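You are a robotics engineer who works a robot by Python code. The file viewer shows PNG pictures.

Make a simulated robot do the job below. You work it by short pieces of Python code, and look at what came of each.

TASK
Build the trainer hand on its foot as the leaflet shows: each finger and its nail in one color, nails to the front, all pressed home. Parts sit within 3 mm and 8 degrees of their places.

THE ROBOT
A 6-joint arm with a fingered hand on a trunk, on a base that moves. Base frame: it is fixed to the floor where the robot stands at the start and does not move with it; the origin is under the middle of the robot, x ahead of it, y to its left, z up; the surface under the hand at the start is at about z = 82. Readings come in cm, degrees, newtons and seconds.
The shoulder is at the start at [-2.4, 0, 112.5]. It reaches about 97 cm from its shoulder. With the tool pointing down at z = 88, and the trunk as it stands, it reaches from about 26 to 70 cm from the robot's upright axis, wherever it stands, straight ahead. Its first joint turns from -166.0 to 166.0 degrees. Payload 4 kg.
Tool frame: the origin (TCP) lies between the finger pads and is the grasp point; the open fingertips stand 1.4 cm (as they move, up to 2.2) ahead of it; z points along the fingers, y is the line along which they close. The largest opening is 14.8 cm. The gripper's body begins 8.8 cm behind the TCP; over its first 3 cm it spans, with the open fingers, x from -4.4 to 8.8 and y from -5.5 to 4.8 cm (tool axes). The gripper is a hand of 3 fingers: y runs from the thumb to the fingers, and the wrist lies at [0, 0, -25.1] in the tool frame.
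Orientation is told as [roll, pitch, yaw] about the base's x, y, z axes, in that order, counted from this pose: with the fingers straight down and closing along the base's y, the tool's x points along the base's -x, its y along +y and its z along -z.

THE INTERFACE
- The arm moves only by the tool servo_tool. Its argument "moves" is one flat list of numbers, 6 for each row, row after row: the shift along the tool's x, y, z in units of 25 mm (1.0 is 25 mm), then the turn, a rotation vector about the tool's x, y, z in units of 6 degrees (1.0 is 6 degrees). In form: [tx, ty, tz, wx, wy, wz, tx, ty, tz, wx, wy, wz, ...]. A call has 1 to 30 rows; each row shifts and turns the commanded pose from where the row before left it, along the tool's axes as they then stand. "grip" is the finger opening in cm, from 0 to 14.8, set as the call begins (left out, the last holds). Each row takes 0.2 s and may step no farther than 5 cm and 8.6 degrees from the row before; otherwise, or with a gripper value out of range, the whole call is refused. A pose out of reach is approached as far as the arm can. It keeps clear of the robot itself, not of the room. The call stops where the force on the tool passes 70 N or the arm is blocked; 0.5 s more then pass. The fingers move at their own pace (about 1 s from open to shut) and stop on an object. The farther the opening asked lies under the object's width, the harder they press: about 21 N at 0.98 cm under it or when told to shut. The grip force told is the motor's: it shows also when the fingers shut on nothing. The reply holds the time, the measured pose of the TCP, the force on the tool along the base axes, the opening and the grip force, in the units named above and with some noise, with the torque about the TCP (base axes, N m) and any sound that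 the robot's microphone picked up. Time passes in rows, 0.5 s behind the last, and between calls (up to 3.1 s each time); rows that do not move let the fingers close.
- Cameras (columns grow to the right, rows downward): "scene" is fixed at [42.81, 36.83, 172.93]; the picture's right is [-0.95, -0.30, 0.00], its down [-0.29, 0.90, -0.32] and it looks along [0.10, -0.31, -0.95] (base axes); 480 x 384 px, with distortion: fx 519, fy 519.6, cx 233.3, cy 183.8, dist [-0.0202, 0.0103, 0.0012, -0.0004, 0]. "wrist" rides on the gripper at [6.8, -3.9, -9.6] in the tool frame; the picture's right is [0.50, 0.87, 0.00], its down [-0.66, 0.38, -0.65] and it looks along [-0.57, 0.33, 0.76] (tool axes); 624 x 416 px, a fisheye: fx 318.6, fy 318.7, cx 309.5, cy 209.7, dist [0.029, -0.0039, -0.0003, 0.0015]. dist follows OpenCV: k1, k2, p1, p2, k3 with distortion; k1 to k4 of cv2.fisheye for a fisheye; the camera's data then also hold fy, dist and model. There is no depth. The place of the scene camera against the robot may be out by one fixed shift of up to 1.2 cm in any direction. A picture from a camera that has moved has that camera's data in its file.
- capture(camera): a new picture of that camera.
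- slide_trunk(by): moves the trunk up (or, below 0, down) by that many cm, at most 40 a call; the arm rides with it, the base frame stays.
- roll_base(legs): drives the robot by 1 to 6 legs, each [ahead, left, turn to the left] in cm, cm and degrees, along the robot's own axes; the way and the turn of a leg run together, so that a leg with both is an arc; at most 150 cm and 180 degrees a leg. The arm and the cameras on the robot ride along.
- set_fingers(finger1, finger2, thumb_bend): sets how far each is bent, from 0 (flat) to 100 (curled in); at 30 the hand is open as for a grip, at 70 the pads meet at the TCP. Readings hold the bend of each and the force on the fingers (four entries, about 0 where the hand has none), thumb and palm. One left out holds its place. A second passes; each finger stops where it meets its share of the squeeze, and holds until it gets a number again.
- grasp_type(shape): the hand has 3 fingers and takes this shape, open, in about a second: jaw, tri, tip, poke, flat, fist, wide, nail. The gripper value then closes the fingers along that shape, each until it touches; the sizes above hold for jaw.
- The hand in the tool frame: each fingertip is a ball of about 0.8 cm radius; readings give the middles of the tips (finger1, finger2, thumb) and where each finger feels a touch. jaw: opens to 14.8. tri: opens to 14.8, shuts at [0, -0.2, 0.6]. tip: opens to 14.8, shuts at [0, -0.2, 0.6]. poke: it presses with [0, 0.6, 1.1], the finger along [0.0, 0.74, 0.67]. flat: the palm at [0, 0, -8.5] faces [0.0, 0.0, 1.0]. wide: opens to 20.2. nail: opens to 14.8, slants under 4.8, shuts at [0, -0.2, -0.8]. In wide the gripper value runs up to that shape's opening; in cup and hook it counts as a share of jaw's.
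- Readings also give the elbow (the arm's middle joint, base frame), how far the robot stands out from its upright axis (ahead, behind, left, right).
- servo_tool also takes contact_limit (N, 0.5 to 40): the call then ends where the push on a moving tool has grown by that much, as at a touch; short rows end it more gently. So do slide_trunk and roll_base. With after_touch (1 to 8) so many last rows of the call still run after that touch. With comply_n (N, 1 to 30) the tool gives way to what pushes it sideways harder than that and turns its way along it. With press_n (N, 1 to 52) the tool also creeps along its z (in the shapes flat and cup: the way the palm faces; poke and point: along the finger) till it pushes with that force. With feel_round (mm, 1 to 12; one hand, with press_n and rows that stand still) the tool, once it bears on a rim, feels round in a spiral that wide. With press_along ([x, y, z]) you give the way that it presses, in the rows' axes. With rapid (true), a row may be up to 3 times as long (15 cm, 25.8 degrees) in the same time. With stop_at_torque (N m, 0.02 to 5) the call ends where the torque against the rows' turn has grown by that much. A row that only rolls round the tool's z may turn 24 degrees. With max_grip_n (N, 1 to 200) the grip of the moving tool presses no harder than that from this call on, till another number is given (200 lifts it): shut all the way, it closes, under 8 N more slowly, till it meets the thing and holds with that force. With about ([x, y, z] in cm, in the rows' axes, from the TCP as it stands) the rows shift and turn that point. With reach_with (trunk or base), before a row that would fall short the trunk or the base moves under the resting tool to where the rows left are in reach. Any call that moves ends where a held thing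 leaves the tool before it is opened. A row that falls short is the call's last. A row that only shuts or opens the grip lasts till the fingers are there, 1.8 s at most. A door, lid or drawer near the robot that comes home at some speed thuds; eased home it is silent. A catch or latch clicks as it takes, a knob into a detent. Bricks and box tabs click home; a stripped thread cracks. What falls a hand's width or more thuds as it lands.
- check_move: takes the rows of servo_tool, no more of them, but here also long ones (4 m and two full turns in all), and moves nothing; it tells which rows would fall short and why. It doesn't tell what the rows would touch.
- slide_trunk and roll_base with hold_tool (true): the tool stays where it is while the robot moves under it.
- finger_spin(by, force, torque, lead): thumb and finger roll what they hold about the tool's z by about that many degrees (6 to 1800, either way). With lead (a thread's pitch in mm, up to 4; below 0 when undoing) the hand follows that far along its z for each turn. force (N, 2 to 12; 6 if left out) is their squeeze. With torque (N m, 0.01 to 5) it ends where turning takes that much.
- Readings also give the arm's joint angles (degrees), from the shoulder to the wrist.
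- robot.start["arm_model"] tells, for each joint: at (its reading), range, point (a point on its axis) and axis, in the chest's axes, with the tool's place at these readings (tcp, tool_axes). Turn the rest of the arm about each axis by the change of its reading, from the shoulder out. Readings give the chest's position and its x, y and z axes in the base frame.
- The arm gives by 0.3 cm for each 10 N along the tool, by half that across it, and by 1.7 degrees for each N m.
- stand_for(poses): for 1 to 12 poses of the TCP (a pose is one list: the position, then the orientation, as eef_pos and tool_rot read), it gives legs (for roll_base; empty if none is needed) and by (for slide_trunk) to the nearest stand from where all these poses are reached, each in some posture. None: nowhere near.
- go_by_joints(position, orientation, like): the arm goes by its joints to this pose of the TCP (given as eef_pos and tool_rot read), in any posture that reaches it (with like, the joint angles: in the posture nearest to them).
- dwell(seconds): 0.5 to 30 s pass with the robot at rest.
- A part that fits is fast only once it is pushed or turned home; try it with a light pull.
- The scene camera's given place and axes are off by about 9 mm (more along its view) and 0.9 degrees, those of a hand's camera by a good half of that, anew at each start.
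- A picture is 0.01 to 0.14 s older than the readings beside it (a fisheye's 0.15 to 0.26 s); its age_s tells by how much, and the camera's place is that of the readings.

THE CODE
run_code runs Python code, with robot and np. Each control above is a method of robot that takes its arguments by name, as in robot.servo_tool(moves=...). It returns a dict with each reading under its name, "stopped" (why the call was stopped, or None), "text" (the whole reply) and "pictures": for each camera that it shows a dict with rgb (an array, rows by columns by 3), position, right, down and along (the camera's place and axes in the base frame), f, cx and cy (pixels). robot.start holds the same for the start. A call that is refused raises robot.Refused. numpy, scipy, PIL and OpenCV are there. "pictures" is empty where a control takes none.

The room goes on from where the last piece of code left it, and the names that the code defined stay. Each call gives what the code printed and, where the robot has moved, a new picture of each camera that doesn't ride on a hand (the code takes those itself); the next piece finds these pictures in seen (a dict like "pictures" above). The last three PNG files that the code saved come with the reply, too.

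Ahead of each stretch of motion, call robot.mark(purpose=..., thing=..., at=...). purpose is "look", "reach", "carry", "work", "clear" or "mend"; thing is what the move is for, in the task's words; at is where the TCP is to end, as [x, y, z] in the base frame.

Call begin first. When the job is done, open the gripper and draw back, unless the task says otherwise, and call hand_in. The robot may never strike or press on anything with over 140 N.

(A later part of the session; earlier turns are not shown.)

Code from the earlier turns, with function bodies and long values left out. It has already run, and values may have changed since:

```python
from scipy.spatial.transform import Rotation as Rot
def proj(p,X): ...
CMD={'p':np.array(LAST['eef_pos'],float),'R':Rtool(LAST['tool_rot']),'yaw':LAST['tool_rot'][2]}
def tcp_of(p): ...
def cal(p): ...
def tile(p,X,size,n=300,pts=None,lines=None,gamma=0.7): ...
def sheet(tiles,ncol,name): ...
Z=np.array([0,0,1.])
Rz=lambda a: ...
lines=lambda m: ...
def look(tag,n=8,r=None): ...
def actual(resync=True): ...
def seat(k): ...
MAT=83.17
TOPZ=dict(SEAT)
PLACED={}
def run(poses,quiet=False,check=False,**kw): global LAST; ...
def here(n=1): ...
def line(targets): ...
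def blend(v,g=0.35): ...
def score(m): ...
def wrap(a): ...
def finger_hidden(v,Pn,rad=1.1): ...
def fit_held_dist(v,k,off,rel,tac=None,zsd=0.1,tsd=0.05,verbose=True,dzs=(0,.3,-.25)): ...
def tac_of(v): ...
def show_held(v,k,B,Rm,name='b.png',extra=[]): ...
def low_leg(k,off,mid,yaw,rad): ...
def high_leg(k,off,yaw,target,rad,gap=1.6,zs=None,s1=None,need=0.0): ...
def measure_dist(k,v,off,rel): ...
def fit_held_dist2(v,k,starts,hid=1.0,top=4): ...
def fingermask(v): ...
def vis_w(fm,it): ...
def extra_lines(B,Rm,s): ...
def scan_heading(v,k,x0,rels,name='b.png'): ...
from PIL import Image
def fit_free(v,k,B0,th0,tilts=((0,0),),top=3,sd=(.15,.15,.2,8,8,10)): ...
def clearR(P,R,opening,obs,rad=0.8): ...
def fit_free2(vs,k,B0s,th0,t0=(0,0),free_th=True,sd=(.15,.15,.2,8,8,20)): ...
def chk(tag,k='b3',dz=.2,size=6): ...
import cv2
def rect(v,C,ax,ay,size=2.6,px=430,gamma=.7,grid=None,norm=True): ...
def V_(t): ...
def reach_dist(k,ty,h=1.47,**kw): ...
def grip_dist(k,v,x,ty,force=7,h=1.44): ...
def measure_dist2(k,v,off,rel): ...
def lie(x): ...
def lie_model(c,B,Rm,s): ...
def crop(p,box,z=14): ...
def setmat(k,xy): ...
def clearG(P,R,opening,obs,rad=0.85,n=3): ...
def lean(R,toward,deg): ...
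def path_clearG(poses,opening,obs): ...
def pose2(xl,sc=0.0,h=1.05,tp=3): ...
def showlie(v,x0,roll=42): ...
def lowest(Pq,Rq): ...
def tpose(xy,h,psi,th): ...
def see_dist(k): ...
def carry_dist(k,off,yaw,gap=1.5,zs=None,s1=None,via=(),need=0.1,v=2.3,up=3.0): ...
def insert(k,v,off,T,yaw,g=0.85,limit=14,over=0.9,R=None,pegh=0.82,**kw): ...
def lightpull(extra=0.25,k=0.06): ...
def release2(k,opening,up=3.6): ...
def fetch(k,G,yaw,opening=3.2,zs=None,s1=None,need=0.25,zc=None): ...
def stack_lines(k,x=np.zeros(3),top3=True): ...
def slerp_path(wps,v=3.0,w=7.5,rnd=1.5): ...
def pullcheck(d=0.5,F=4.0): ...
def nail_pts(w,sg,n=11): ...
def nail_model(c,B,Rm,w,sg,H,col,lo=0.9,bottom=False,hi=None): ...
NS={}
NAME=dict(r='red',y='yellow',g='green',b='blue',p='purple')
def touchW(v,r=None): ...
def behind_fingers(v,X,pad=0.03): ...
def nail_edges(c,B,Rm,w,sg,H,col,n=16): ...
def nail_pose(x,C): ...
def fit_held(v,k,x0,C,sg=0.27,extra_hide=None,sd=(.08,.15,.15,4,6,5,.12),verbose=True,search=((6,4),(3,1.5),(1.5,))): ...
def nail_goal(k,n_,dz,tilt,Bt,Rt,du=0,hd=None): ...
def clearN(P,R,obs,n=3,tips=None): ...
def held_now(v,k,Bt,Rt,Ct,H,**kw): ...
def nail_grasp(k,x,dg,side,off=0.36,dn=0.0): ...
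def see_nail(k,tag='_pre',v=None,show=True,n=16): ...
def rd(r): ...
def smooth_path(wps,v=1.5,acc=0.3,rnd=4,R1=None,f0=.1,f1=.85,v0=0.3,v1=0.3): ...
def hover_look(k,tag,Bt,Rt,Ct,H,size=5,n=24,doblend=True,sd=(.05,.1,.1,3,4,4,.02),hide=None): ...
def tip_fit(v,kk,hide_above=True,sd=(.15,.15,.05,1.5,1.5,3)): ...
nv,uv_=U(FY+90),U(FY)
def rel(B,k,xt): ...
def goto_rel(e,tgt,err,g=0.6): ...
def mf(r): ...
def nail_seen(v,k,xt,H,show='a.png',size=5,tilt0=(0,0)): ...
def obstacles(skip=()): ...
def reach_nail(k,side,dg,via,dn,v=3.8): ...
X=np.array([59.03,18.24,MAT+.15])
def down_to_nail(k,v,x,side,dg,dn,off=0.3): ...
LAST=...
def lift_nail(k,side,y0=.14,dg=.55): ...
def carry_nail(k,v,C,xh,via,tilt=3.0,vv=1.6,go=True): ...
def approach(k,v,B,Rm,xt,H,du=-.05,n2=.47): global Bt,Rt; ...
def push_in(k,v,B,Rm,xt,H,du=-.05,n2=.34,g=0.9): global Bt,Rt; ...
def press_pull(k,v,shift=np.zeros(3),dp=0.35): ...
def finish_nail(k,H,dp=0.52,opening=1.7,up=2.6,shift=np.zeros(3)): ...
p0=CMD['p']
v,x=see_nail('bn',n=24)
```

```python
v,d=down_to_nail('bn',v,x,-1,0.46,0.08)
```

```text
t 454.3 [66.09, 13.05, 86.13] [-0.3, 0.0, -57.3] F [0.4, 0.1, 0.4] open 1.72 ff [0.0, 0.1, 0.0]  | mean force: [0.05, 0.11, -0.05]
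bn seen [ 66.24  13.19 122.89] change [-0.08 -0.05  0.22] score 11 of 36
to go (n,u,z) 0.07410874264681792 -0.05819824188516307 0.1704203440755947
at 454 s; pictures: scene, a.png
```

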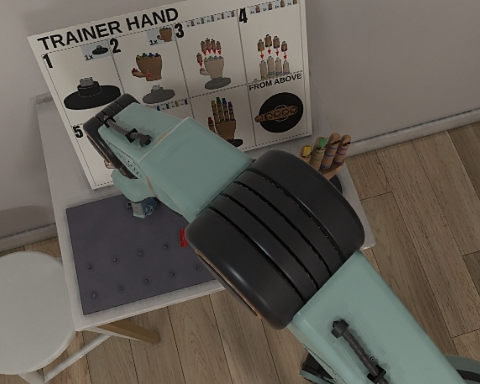

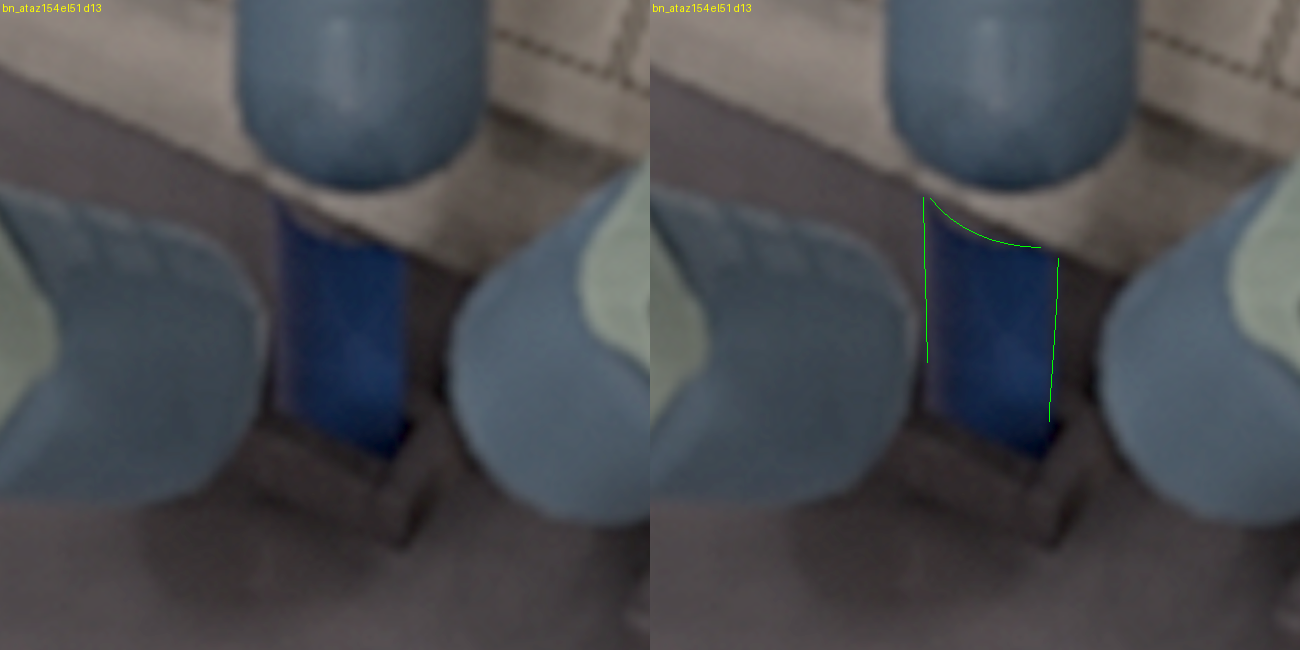

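```python
tgt=CMD['p']+d*np.array([.4,.4,.9])
r=run([(tgt,CMD['R'])])
def pinch(k,side):
    global LAST
    LAST=r=robot.set_fingers(**(dict(finger1=68.7,finger2=71.3,thumb_bend=70.3) if side>0 else dict(finger1=71.0,finger2=71.0,thumb_bend=68.7))); rd(r)
    r=run(here(2),quiet=True); rd(r); x2=NS[k]
    v=look(k+'_grip',16); B=np.r_[x2[:2],MAT]; c=cal(v); Rm=Rz(x2[2])@Rot.from_euler('xy',x2[3:5],degrees=True).as_matrix(); print(tcp_of(v)[0])
    sheet([tile(v,B+Z*2,5,650),tile(v,B+Z*2,5,650,lines=lines(nail_model(c,B,Rm,*x2[5:8],k[0])))],2,'b.png')
pinch('bn',-1)
```

```text
t 454.7 [66.07, 13.09, 86.24] [-0.3, -0.1, -57.4] F [-0.4, -0.4, 1.4] open 1.72 ff [0.0, 0.1, 0.0]  | 
t 456.0 bend [69.0, 68.0, 68.0] ff [0.1, 0.1, 0.0] tips [[0.83, 0.56, 0.56], [-0.87, 0.58, 0.66], [0.03, -1.2, 0.55]] touch None [-0.12, -0.26, 0.01] None
t 457.0 bend [70.0, 70.0, 68.0] ff [2.8, 2.8, 0.0] tips [[0.66, 0.4, 0.54], [-0.78, 0.4, 0.58], [0.03, -1.2, 0.55]] touch [[0.14, 0.3, 0.63], [-0.1, 0.28, 0.59], -] [-0.09, -0.2, -0.08] None
[66.02 13.15 86.26]
at 457 s; pictures: scene, b.png
```

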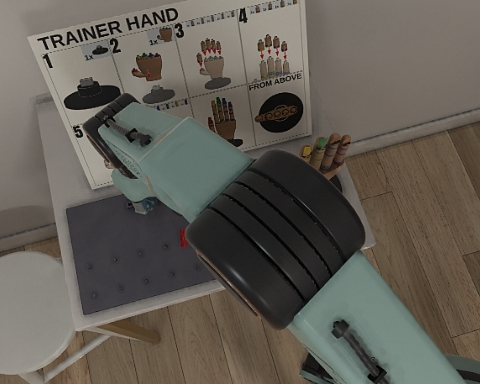

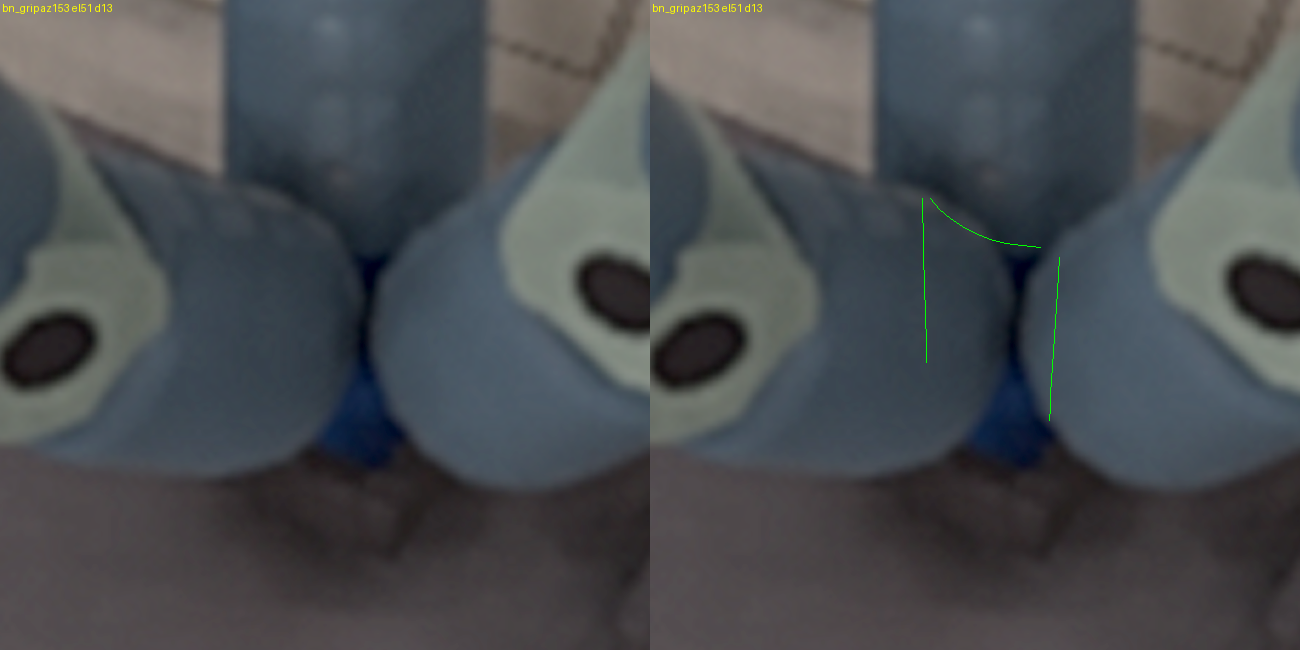

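```python
v,C,xh=lift_nail('bn',-1,dg=.5)
```

```text
t 458.7 bend [70.0, 70.0, 68.0] ff [3.0, 2.9, 0.1] tips [[0.66, 0.4, 0.54], [-0.78, 0.4, 0.58], [0.03, -1.2, 0.55]] touch [[0.04, 0.39, 0.6], [-0.09, 0.3, 0.63], -] [0.05, 0.1, 0.07] None
[66.33 13.2  87.38]
bn held [ -0.    -0.13   0.52 125.65  -0.04  -1.27   3.01] B [66.2  13.17 84.89] score 8/23
at 459 s; pictures: scene, a.png
```

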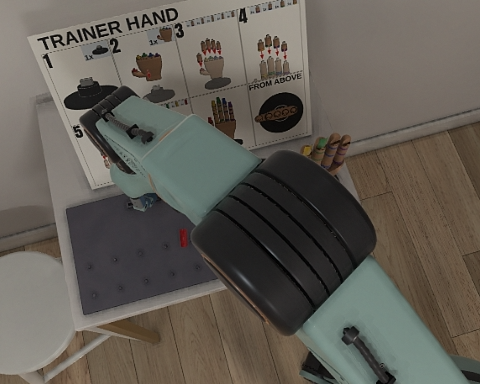

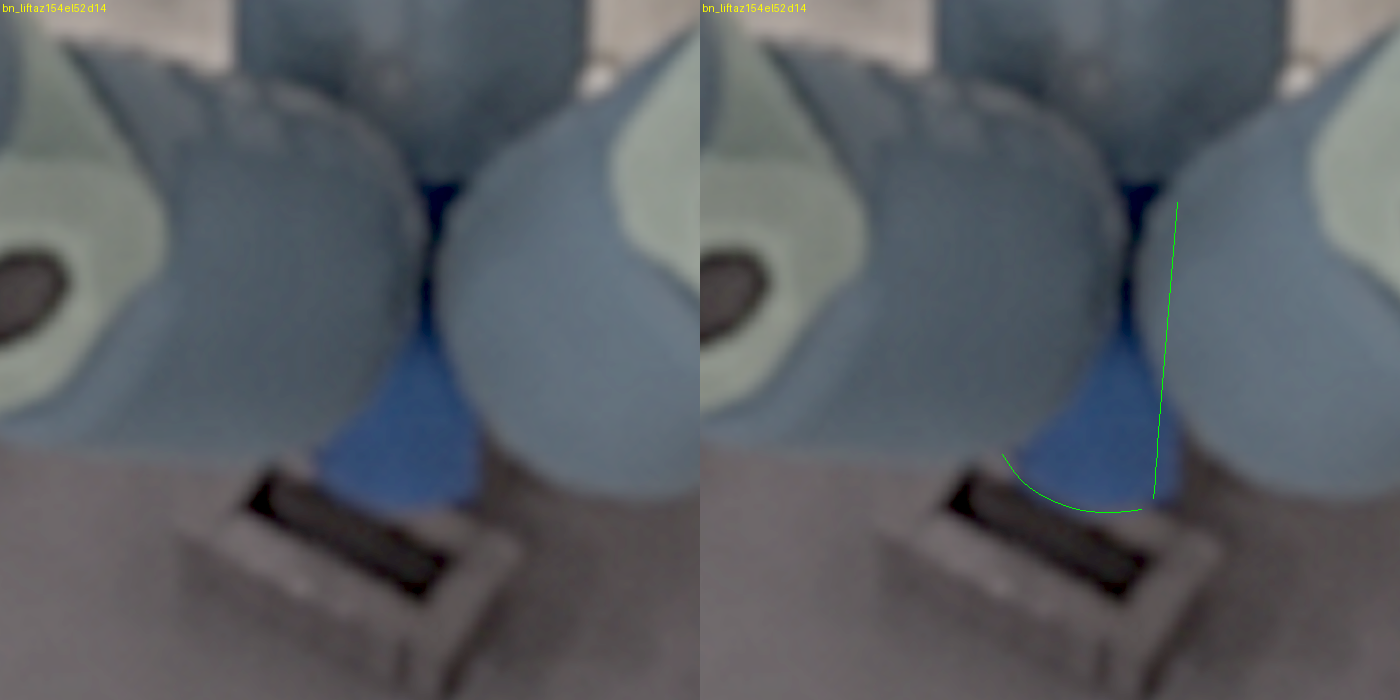

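```python
_bf=behind_fingers
def finger_px(v):
    if 'fpx' not in v:
        a=cv2.GaussianBlur(v['rgb'].astype(np.float32),(0,0),.6); R_,G_,B_=a[...,0],a[...,1],a[...,2]
        f=((B_>R_*1.04)&(G_>R_*1.0)&(G_>B_*0.74)&(G_<B_*1.02)&(R_>B_*.52)).astype(np.uint8); f=cv2.morphologyEx(f,cv2.MORPH_OPEN,np.ones((5,5),np.uint8))
        f[218:,285:340]=0; v['fpx']=cv2.dilate(f,np.ones((3,3),np.uint8))
    return v['fpx']
def behind_fingers(v,X,pad=0.03):
    uv=np.round(proj(cal(v),np.atleast_2d(X))).astype(int)
    return _bf(v,X,pad)|(finger_px(v)[np.clip(uv[:,1],0,415),np.clip(uv[:,0],0,623)]>0)
xh,B,Rm,Ls=fit_held(v,'bn',[0,-.13,.5,124,3,0,3.01],C,sd=(.06,.15,.12,3,6,6,.05))
sheet([tile(v,C-Z*1.2,4.2,700,gamma=.55),tile(v,C-Z*1.2,4.2,700,lines=Ls,gamma=.55)],2,'a.png')
```

```text
bn held [  0.    -0.11   0.54 127.94   3.57  -1.47   3.  ] B [66.08 13.08 84.93] score 8/19
at 459 s; pictures: a.png
```

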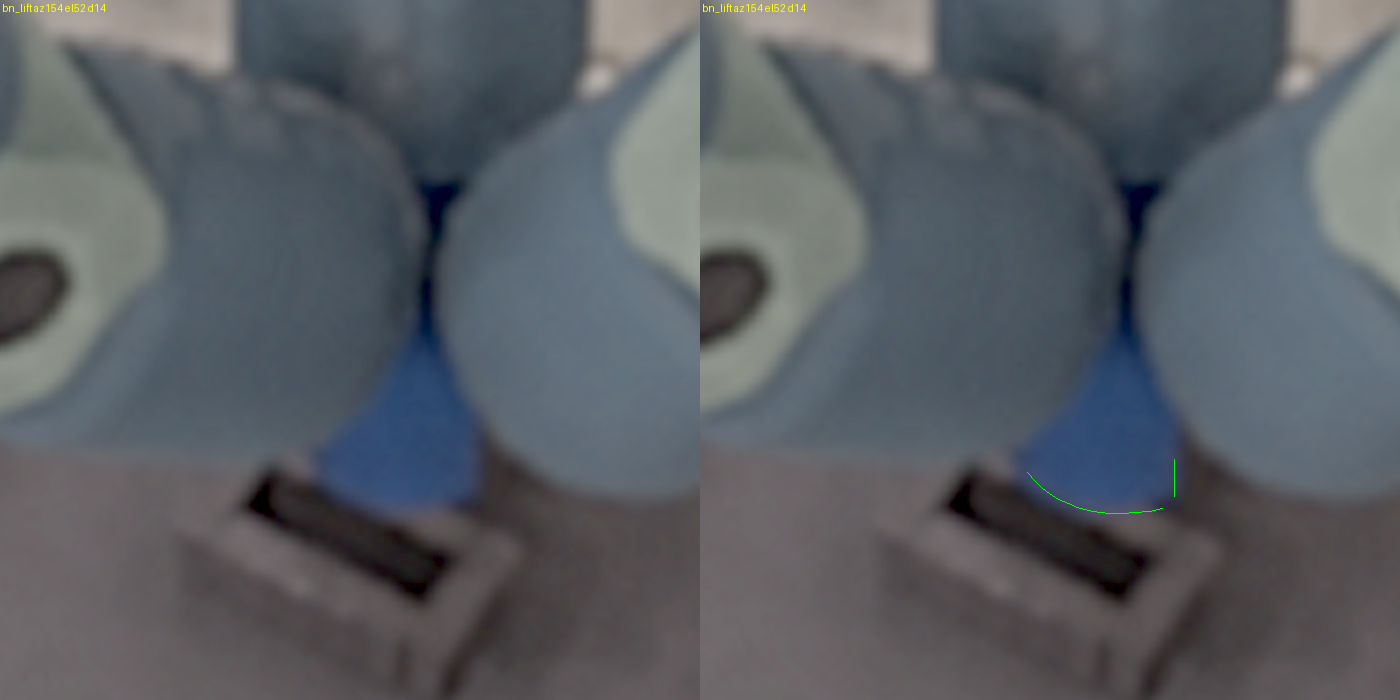

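```python
xh[3]=124; xh[4]=3.0; xh[5]=-1
Bt,Rt,Ct=carry_nail('bn',v,C,xh,lambda p0,Pv:[np.r_[p0[:2]+[-5,2],98],Pv+[3.5,6.5,2.2],Pv+Z*1.3])
if not LAST['stopped']:
    v,B,Rm=hover_look('bn','bn_hover',Bt,Rt,Ct,3.0); xt=tip_fit(v,'b3'); print(xt,rel(B,'b',xt))
```

```text
home [ 38.85   3.01 107.56] [  2.83  -3.95 -51.06] [('Tb', 0.05), ('Fg', 0.55), ('Fb', 0.65), ('Tg', 0.69), ('Ng0', 0.7)]
31 ('Ng0', 0.9) nail clearance [2.98 2.19 1.78 0.97 0.29 0.21 0.79 0.87 0.45]
t 465.8 bend [70.0, 70.0, 68.0] ff [2.8, 2.8, 0.0] tips [[0.66, 0.4, 0.54], [-0.78, 0.4, 0.58], [0.03, -1.2, 0.55]] touch [[0.08, 0.34, 0.57], [-0.19, 0.31, 0.62], -] [-0.08, 0.38, -0.29] None
pose err [ 0.01  0.01 -0.08] [ 0.31  0.04 -0.  ]
bn held [  0.    -0.11   0.56 134.92   1.26   2.31   3.  ] B [ 39.     3.19 106.6 ] score 13/20
in tool [0.02 0.09 3.04] was [0.01 0.11 3.07]
[ 0.04 -0.05 -0.01  0.94] [ 0.73 -0.02  0.41]
at 466 s; pictures: scene, a.png
```

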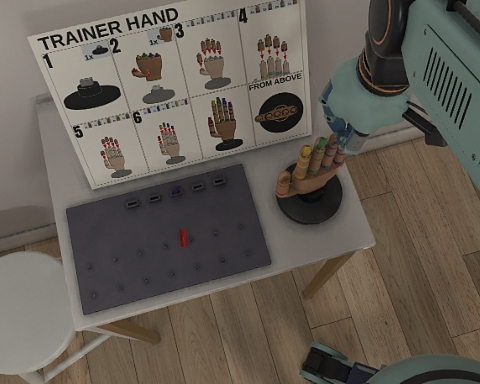

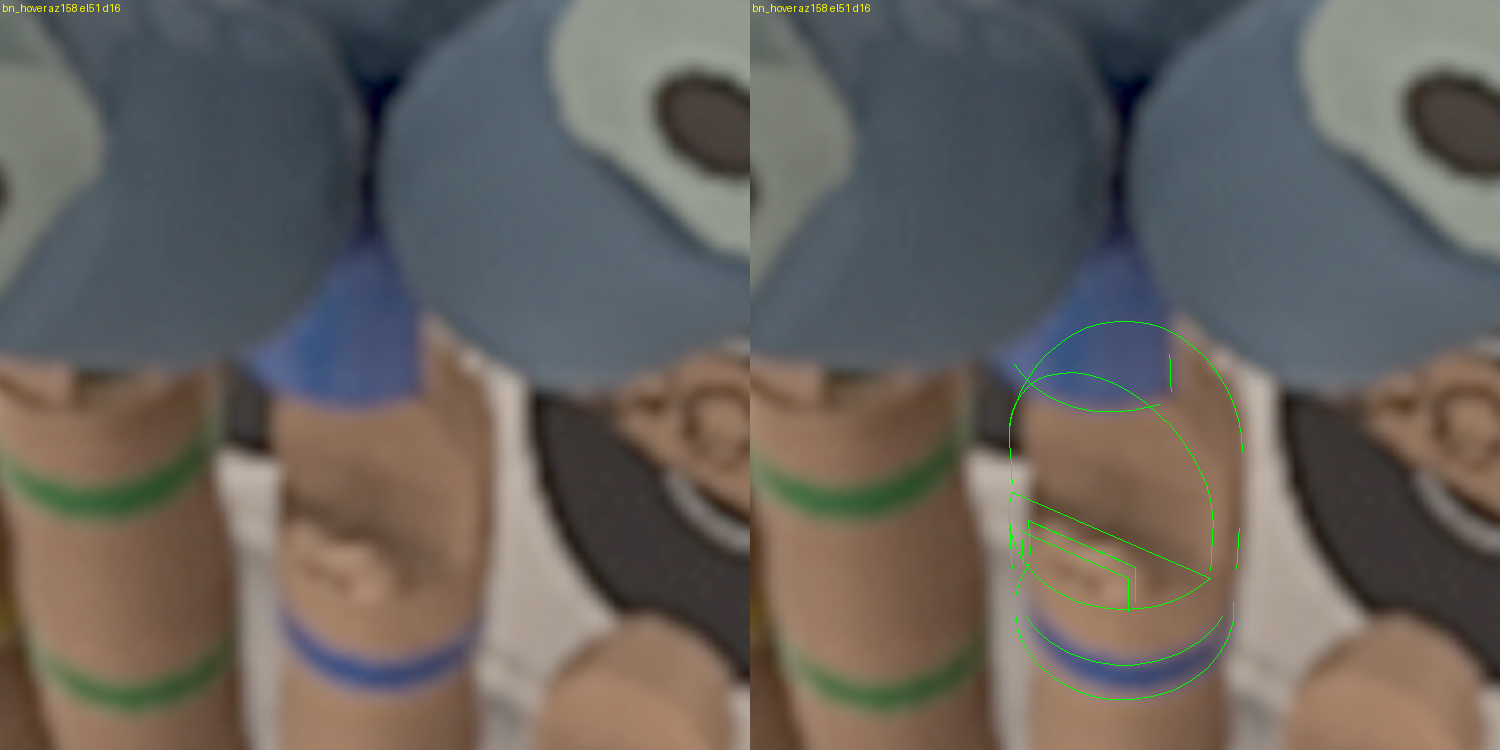

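```python
v,B,Rm,xt=approach('bn',v,B,Rm,xt,3.0,du=-.02,n2=.45)
```

```text
t 467.4 bend [70.0, 70.0, 68.0] ff [2.8, 2.8, 0.0] tips [[0.66, 0.4, 0.54], [-0.78, 0.4, 0.58], [0.03, -1.2, 0.55]] touch [[0.01, 0.31, 0.58], [-0.16, 0.33, 0.61], -] [-0.13, 0.04, 0.05] None
pose err [-0.01 -0.07  0.01] [ 0.14 -0.04  0.01]
bn held [  0.    -0.08   0.58 139.33   1.37   0.37   3.  ] B [ 39.14   2.97 105.4 ] score 14/21
in tool [0.1  0.11 3.02] was [0.02 0.09 3.04]
[ 0.12 -0.05 -0.01  0.33] [ 0.53 -0.13 -0.79]
at 467 s; pictures: scene, a.png
```

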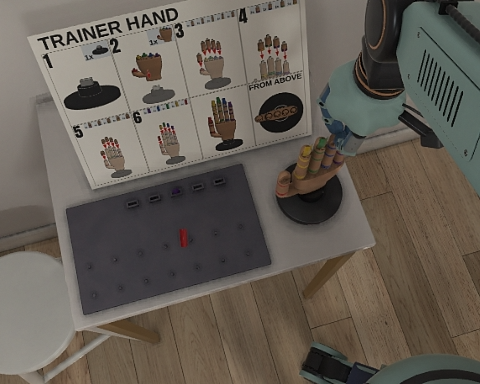

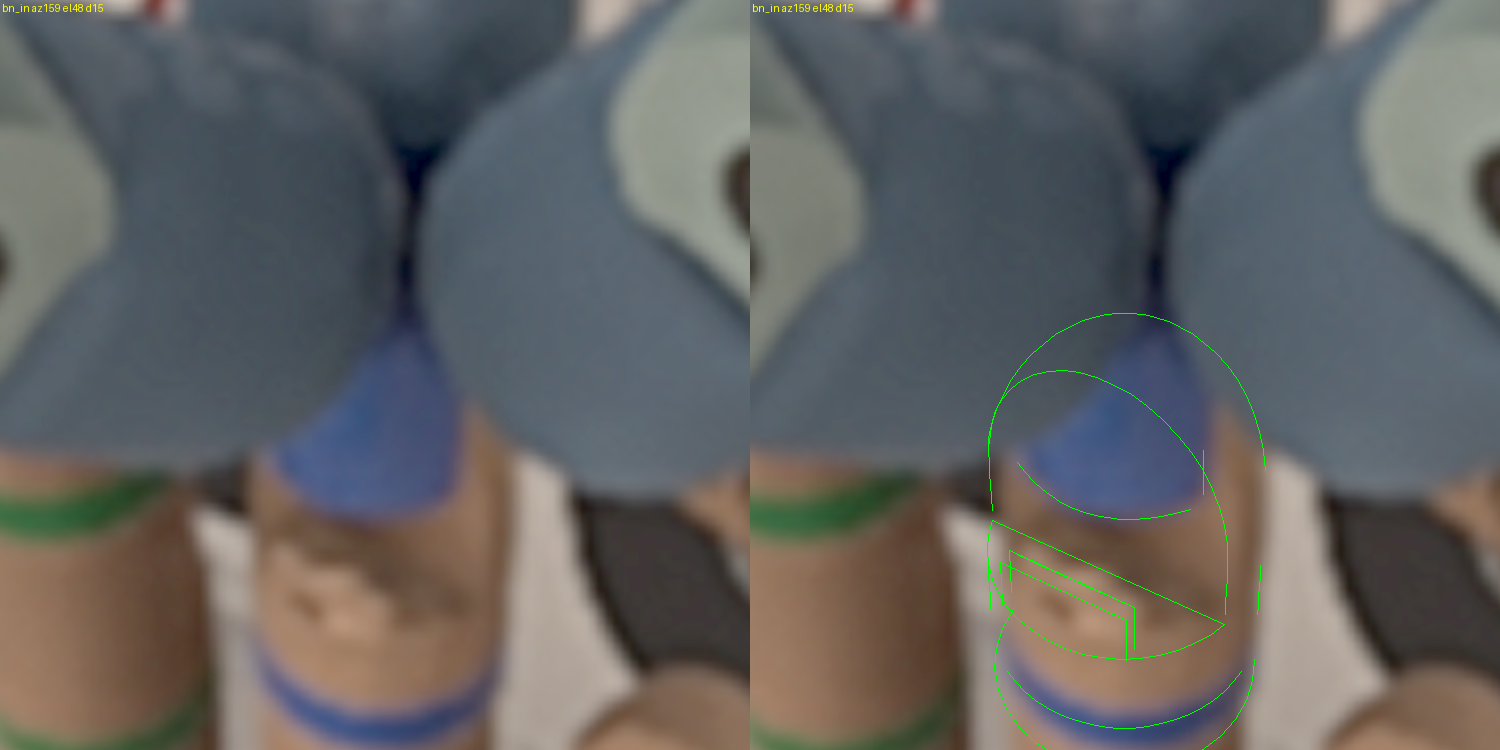

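```python
v,B,Rm,xt=push_in('bn',v,B,Rm,xt,3.0,du=-.05,n2=.36)
```

```text
t 469.6 [39.07, 2.91, 107.78] [2.5, -4.0, -51.1] F [-0.7, 0.0, 1.5] open 0.18 ff [3.6, 3.5, 0.2] STOP stopped in row 8: the force on the tool changed by as much a | touch: [[0.04, 0.16, 0.6], [-0.24, 0.27, 0.62], -]
bn held [ -0.    -0.12   0.57 141.31   2.85  -2.01   3.  ] B [ 39.16   2.94 104.81] score 14/22
in tool [ 0.18 -0.01  3.02] was [0.1  0.11 3.02]
[ 0.12 -0.05 -0.01 -0.03] [ 0.49 -0.13 -1.39] rigid [ 0.41 -0.01 -1.38]
at 470 s; pictures: scene, a.png
```

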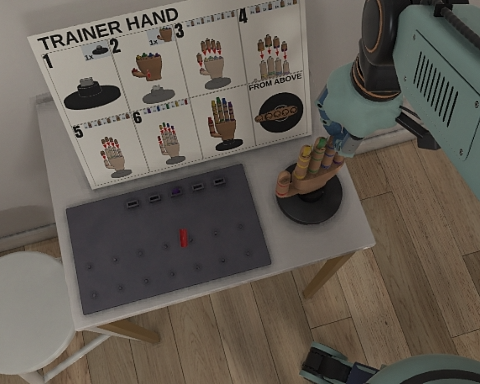

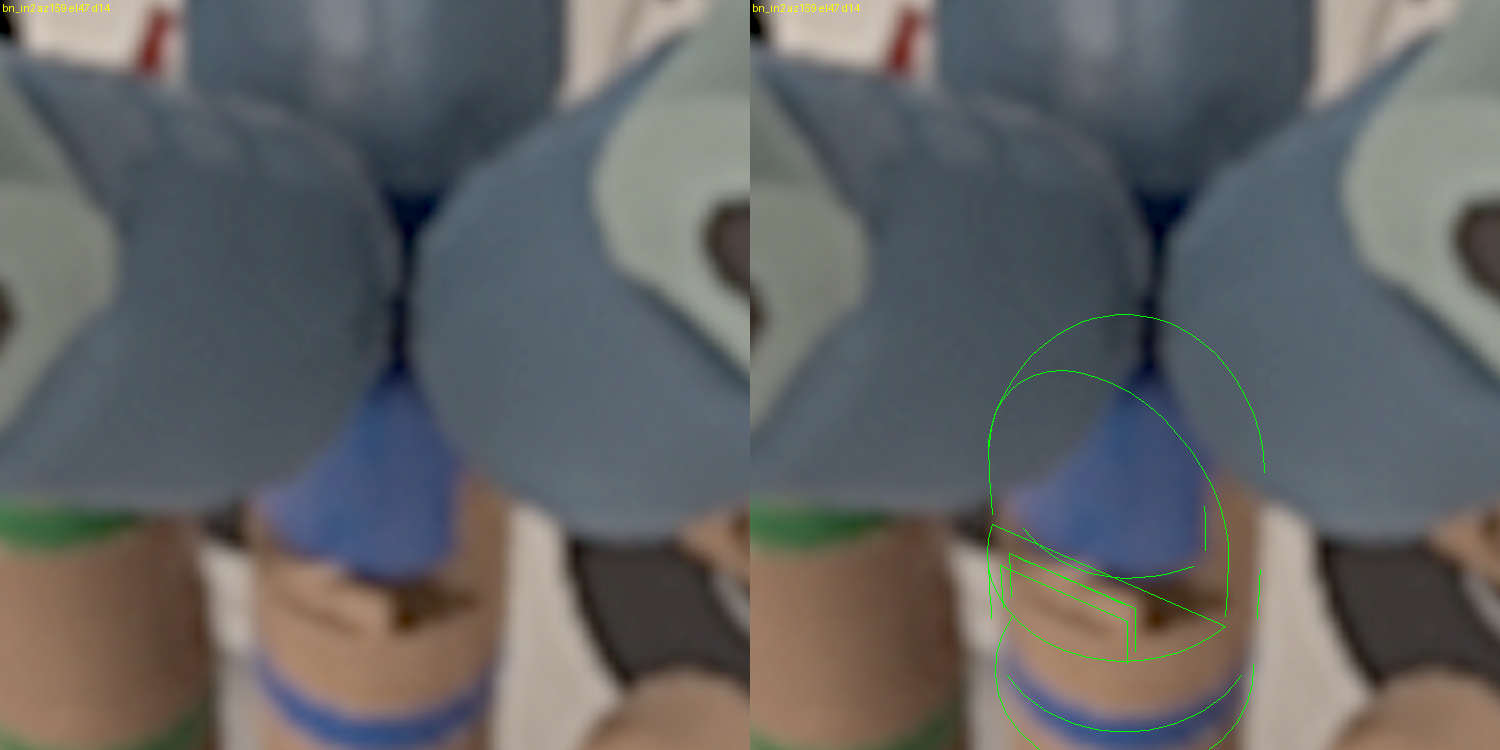

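```python
q=CMD['p']-Z*0.45+nv*0.1
r=run(line([(q,CMD['R'],0.11)])+[(q,CMD['R'])]*2,contact_limit=4.5)
v,B,Rm=hover_look('bn','bn_in3',Bt,Rt,Ct,3.0,size=4.2,doblend=False); xt=tip_fit(v,'b3'); P,R=tcp_of(v); print(xt,rel(B,'b',xt),'rigid',rel(P+R@Bt,'b',xt))
```

```text
t 471.1 [38.84, 3.04, 107.46] [2.5, -4.0, -51.1] F [0.7, 0.8, 2.5] open 0.22 ff [2.9, 2.7, 0.6]  | mean force: [0.12, 0.41, 3.96] | touch: [[0.11, 0.18, 0.5], [-0.22, 0.33, 0.45], [-0.36, -0.54, 0.62]]
bn held [  0.01  -0.1    0.61 141.04   3.42   2.67   3.  ] B [ 39.05   2.92 104.5 ] score 11/20
in tool [-0.03  0.03  2.98] was [0.1  0.11 3.02]
[-0.12 -0.03 -0.01 -0.19] [ 0.38 -0.05 -1.68] rigid [ 0.51  0.03 -1.73]
at 471 s; pictures: scene, a.png
```

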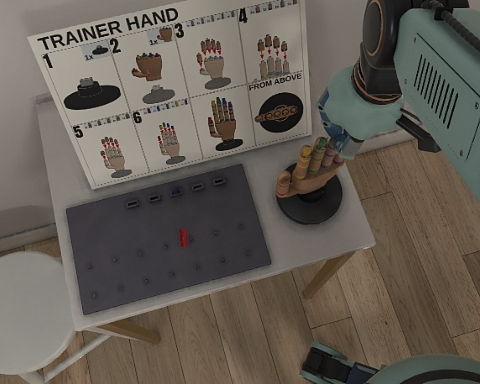

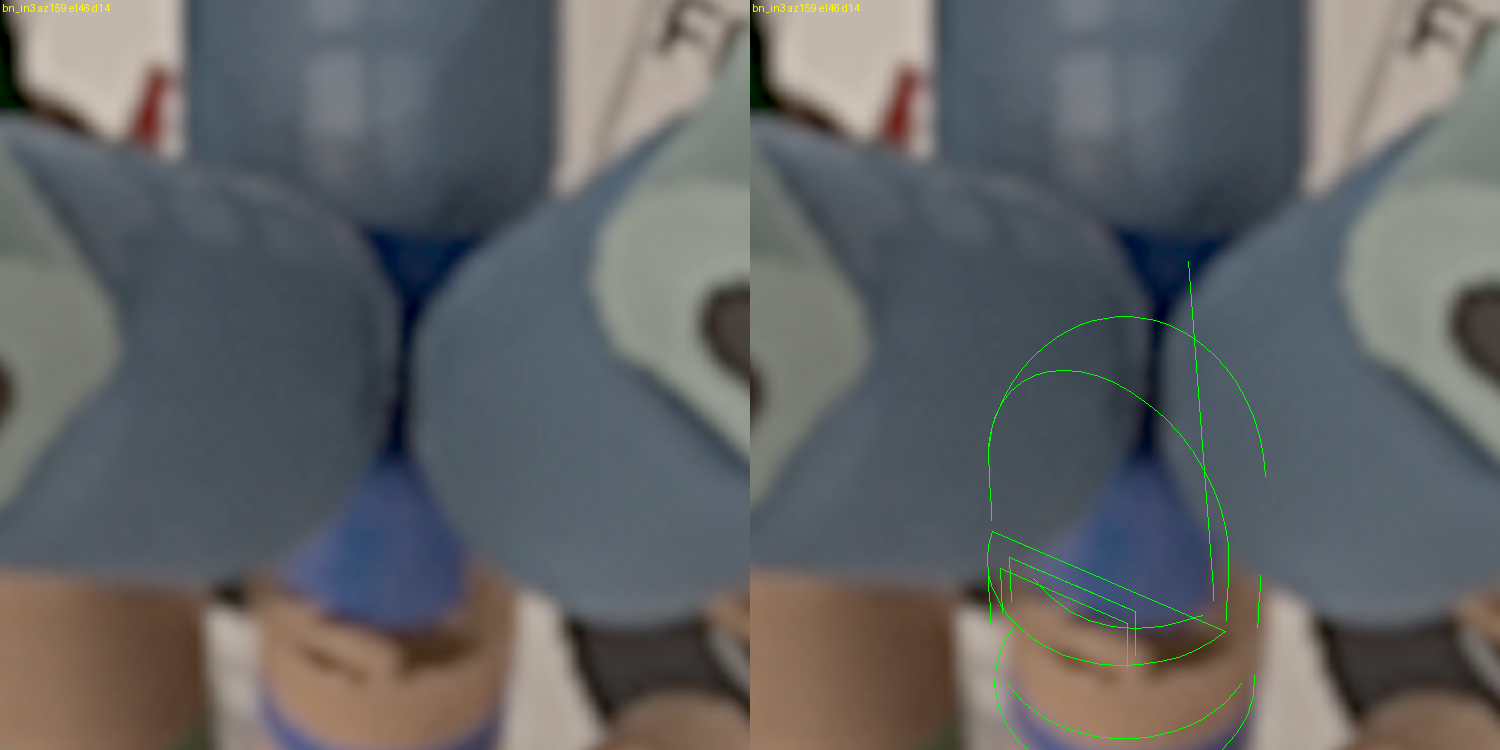

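```python
print(LAST['text'])
ims=[]
for tag,k,m in (('gn_in2','g',1),('gn_press','g',1),('yn_press','y',1),('yn_done','y',1),('bn_in','b',-1),('bn_in2','b',-1),('bn_in3','b',-1),('gn_done','g',1)):
    w=V_(tag); xt_=tip_fit(w,k+'3'); Cc=seat(k)+xt_[:3]+nv*.62-Z*1.35
    ims.append(np.array(rect(w,Cc,-uv_*m,Z,2.4,450,gamma=.7,grid=.2))); print(tag,xt_)
sheet(ims,4,'a.png')
```

```text
clock: 471.1
eef_pos: [38.84, 3.04, 107.46]
tool_rot: [2.5, -4.0, -51.1]
contact_force: [0.7, 0.8, 2.5]
mean force: [0.12, 0.41, 3.96]
ft_torque: [0.06, -0.04, -0.02]
opening: 0.22
grasp_force: 2.8
shape: fingers
bend: [70.0, 70.0, 68.0]
finger forces: [2.9, 2.7, 0.1, 0.1, 0.6, 0.0]
fingertips: [[0.66, 0.4, 0.54], [-0.78, 0.36, 0.57], [0.03, -1.2, 0.55]]
touch: [[0.11, 0.18, 0.5], [-0.22, 0.33, 0.45], [-0.36, -0.54, 0.62]]
joint angles: [58.1, 7.3, 0.0, 112.4, 12.2, 53.4, -107.9]
elbow: [23.83, 31.78, 148.19]
joints allow a turn about the tool's z of: [280.0, -60.0]
trunk travel left (down, up): [-27.5, 4.2]
robot x, y, heading: [17.76, 39.42, -4.1]
stands out: [28.8, 27.8, 34.4, 40.0]
chest position: [12.13, 39.8, 112.92]
chest axes: [[0.9886, -0.0717, -0.1322], [0.0723, 0.9974, -0.0001], [0.1318, -0.0094, 0.9912]]
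stops so far: 1
gn_in2 [ 0.09 -0.1  -0.01  0.6 ]
gn_press [ 0.09  0.07 -0.02  0.88]
yn_press [ 0.03 -0.15 -0.    0.03]
yn_done [ 0.11 -0.18  0.    0.48]
bn_in [ 0.12 -0.05 -0.01  0.33]
bn_in2 [ 0.12 -0.05 -0.01 -0.03]
bn_in3 [-0.12 -0.03 -0.01 -0.19]
gn_done [ 0.07 -0.   -0.01  0.54]
at 471 s; pictures: a.png
```

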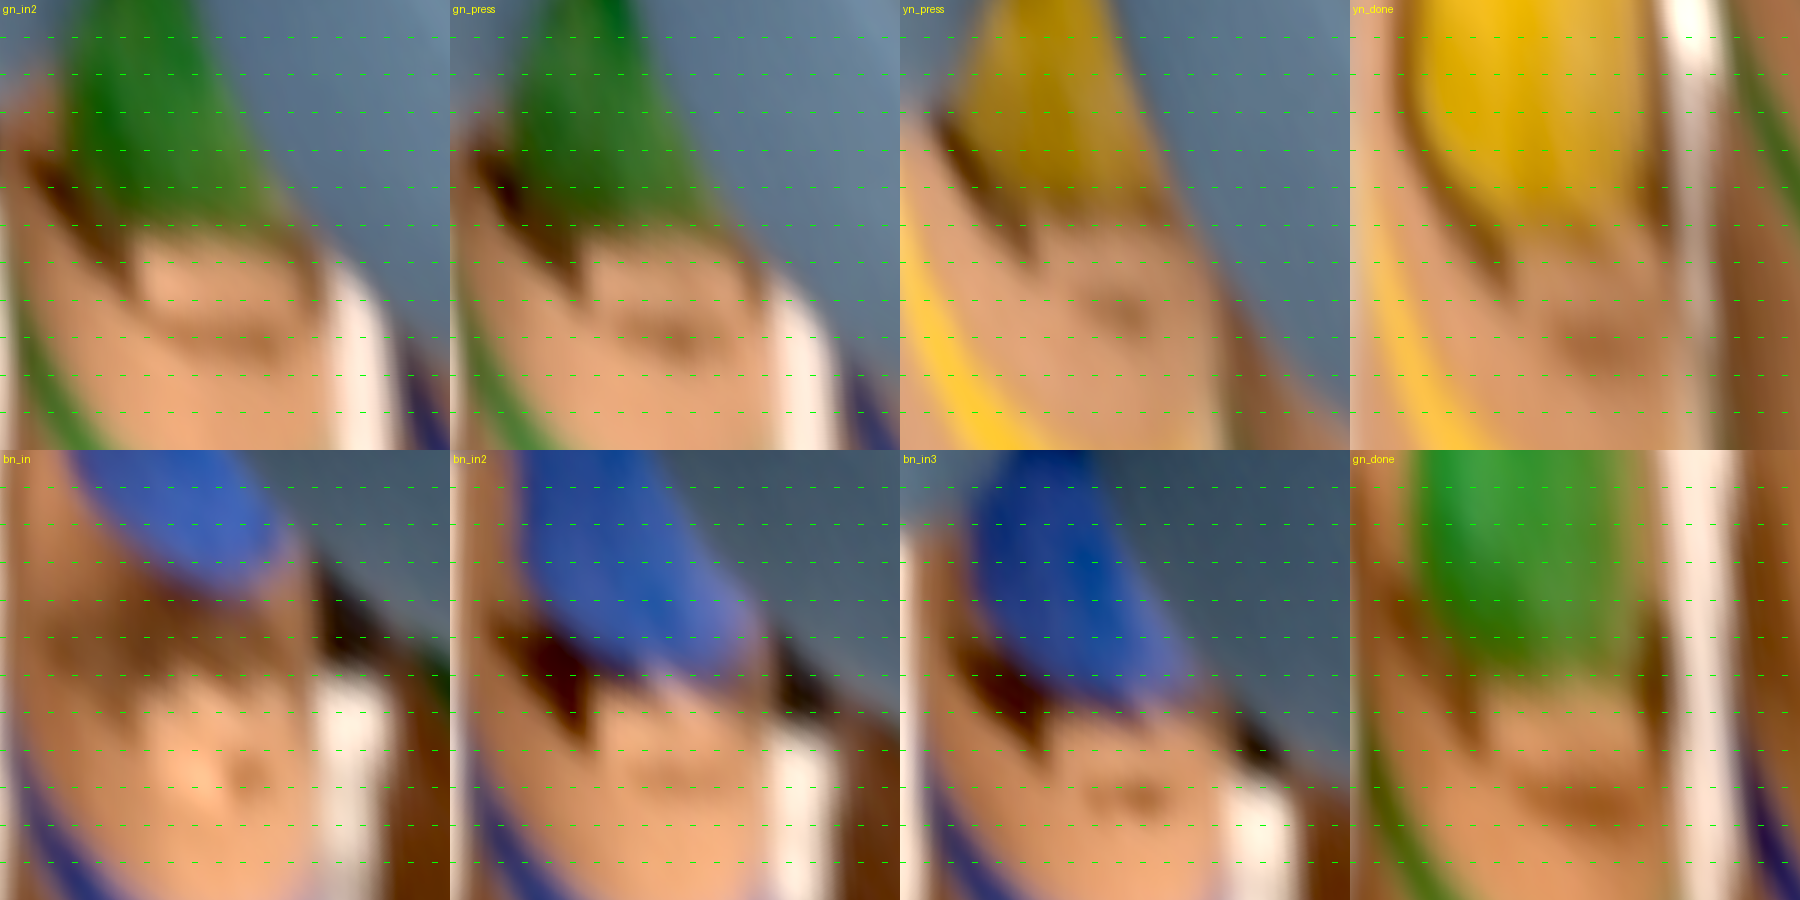

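```python
q=CMD['p']+Z*0.5
r=run(line([(q,CMD['R'],0.14)])+[(q,CMD['R'])]*3)
v,B,Rm=hover_look('bn','bn_pull',Bt,Rt,Ct,3.0,size=4.2,doblend=False); xt=tip_fit(v,'b3'); P,R=tcp_of(v); print(P,CMD['p'],xt,rel(B,'b',xt),'rigid',rel(P+R@Bt,'b',xt),'grip',rel(P+R@Ct,'b',xt))
```

```text
t 472.6 [39.01, 2.8, 107.71] [2.5, -4.0, -51.1] F [-0.4, 0.5, 0.2] open 0.13 ff [2.4, 2.2, 0.6]  | mean force: [-0.35, 0.07, 0.07] | touch: [[0.12, 0.28, 0.58], [-0.22, 0.32, 0.46], [-0.25, -0.56, 0.74]]
bn held [  0.    -0.09   0.6  142.56   4.14   0.69   3.  ] B [ 39.16   2.78 104.77] score 12/21
in tool [ 0.05 -0.    2.99] was [0.1  0.11 3.02]
[ 38.96   2.83 107.75] [ 38.99   2.94 107.88] [ 0.04 -0.14 -0.01 -0.26] [ 0.38 -0.11 -1.42] rigid [ 0.43  0.01 -1.45] grip [0.47 0.14 0.96]
at 473 s; pictures: scene, a.png
```

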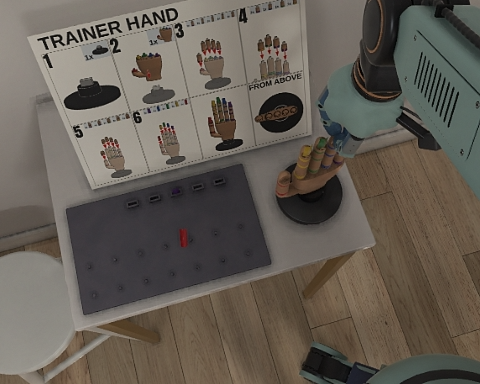

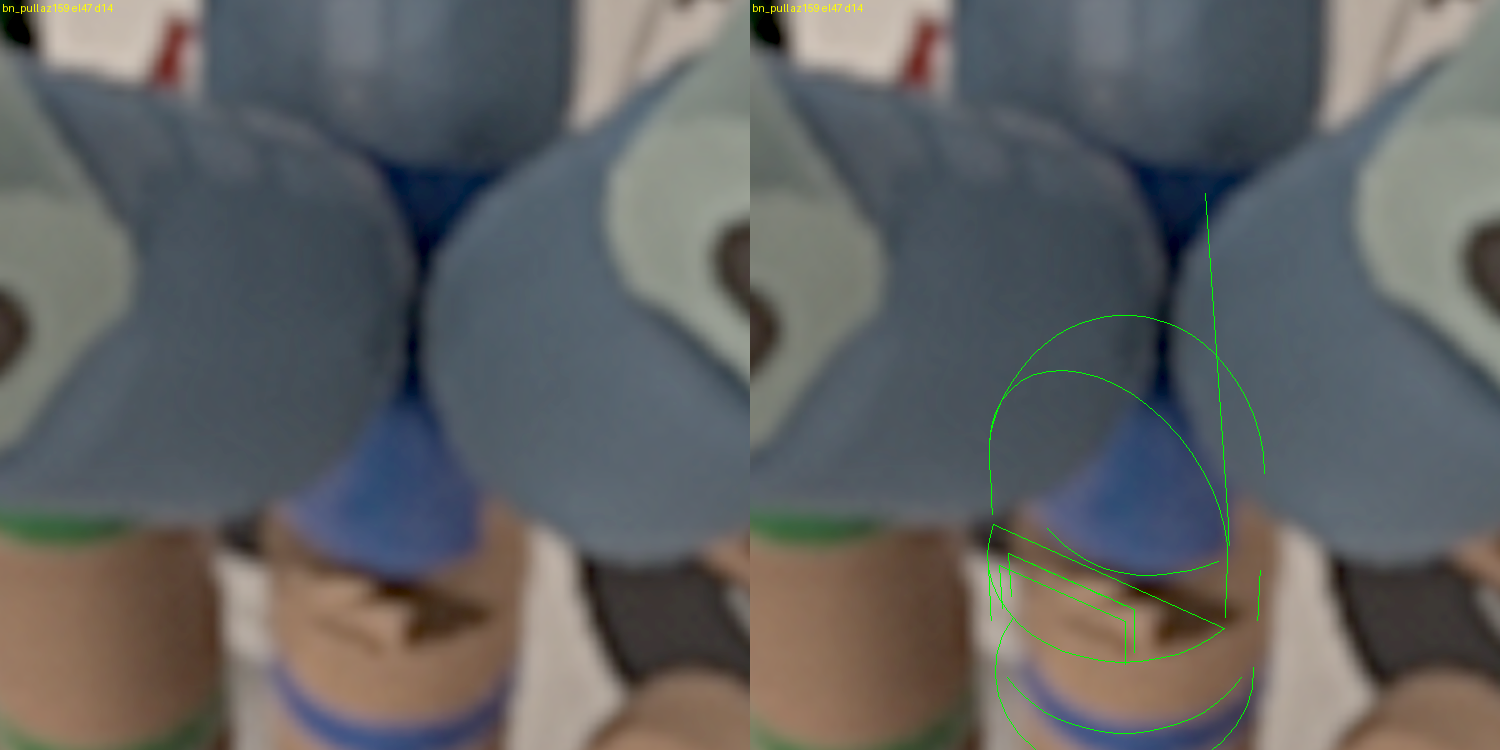

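```python
def free_heading(tag,k,Bt,Rt,Ct,H):
    w=V_(tag); x,B_,Rm_,_=held_now(w,k,Bt,Rt,Ct,H,sd=(.05,.1,.1,25,4,4,.02),verbose=False); print(tag,x); return x
for t in ('bn_hover','bn_in','bn_in2','bn_pull'): free_heading(t,'bn',Bt,Rt,Ct,3.0)
ims=[]
for tag,k,m,z in (('gn_in','g',1,-.82),('yn_in','y',1,-.82),('bn_in','b',-1,-.8),('bn_pull','b',-1,-1.42)):
    w=V_(tag); xt_=tip_fit(w,k+'3'); Cc=seat(k)+xt_[:3]+nv*.4+Z*z
    ims.append(np.array(rect(w,Cc,-uv_*m,-nv,2.4,450,gamma=.7,grid=.2)))
sheet(ims,4,'a.png')
```

```text
bn_hover [  0.01  -0.1    0.6  144.28   1.88   0.49   3.  ]
bn_in [ -0.    -0.09   0.57 144.69   1.81   0.33   3.  ]
bn_in2 [ -0.01  -0.13   0.55 143.34   2.62  -1.71   3.  ]
bn_pull [  0.    -0.1    0.57 145.65   3.85   1.12   3.  ]
at 473 s; pictures: a.png
```

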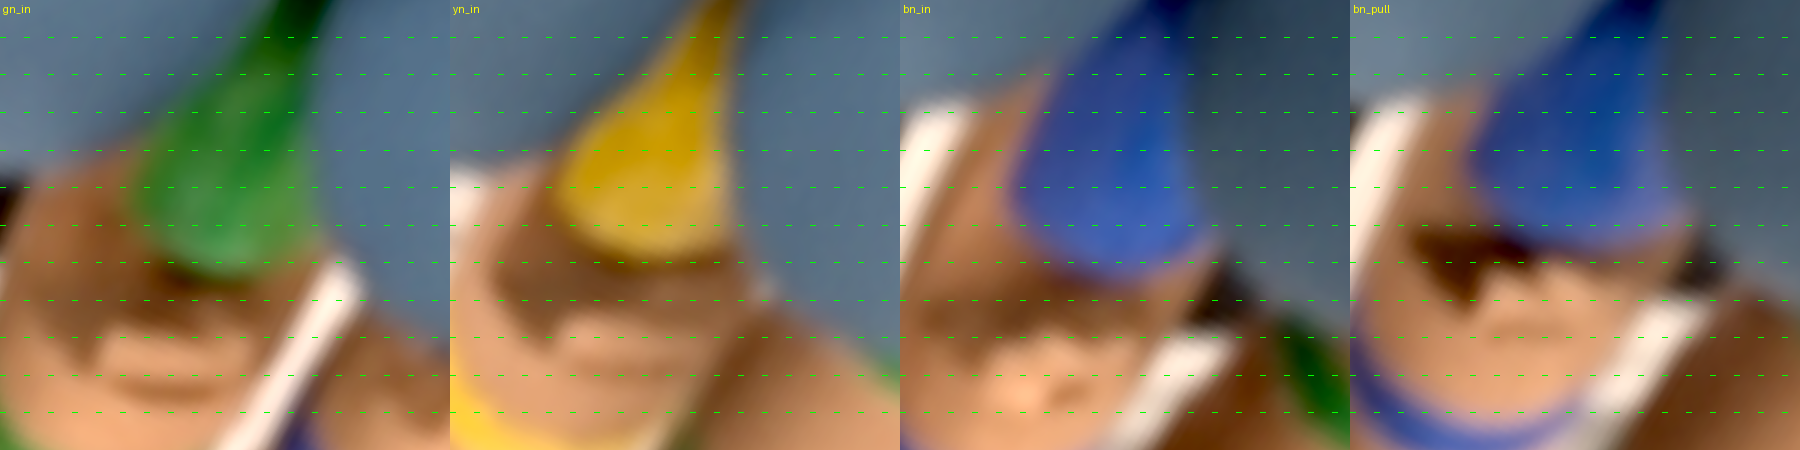

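```python
P,R=tcp_of(v); Bt=(B-P)@R; Rt=R.T@Rm
dR=Rz(-7)@Rot.from_rotvec(np.cross(Z,nv)*np.radians(2.5)).as_matrix()@Rot.from_rotvec(nv*np.radians(-2.5)).as_matrix()
R2=dR@CMD['R']; print(Rot.from_matrix(dR@Rm).as_euler('ZYX',degrees=True))
Bc=CMD['p']+CMD['R']@Bt
q=Bc+Z*0.15-R2@Bt+uv_*0.03; print(clearN(q,R2,obstacles(),3))
robot.mark(purpose='mend',thing='blue nail',at=q.tolist())
r=run(line([(q,R2,0.12)])+[(q,R2)]*2,contact_limit=2)
v,B,Rm=hover_look('bn','bn_in4',Bt,Rt,Ct,3.0,size=4.2); xt=tip_fit(v,'b3'); P,R=tcp_of(v); print(P,CMD['p'],xt,rel(B,'b',xt),'rigid',rel(P+R@Bt,'b',xt),'grip',rel(P+R@Ct,'b',xt))
```

```text
[135.54   3.66   2.22]
[('Tb', 0.55), ('Ng0', 0.69), ('Tg', 0.83)]
t 473.6 [38.77, 2.95, 107.84] [5.5, -6.3, -58.4] F [0.1, 0.2, 0.0] open 0.14 ff [2.2, 2.2, 0.7]  | mean force: [-0.11, 0.49, 0.25] | touch: [[0.11, 0.33, 0.65], [-0.2, 0.34, 0.53], [-0.26, -0.49, 0.66]]
pose err [-0.03 -0.1  -0.18] [-0.22  0.15  0.16]
bn held [  0.01  -0.07   0.63 137.06   1.94   4.42   3.  ] B [ 39.23   2.82 104.89] score 11/18
in tool [0.01 0.02 2.96] was [ 0.05 -0.    2.99]
[ 38.81   2.93 107.82] [ 38.83   2.99 107.94] [ 0.04 -0.07 -0.01  0.57] [ 0.31 -0.07 -1.29] rigid [ 0.35 -0.09 -1.32] grip [0.52 0.05 1.07]
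at 474 s; pictures: scene, a.png
```

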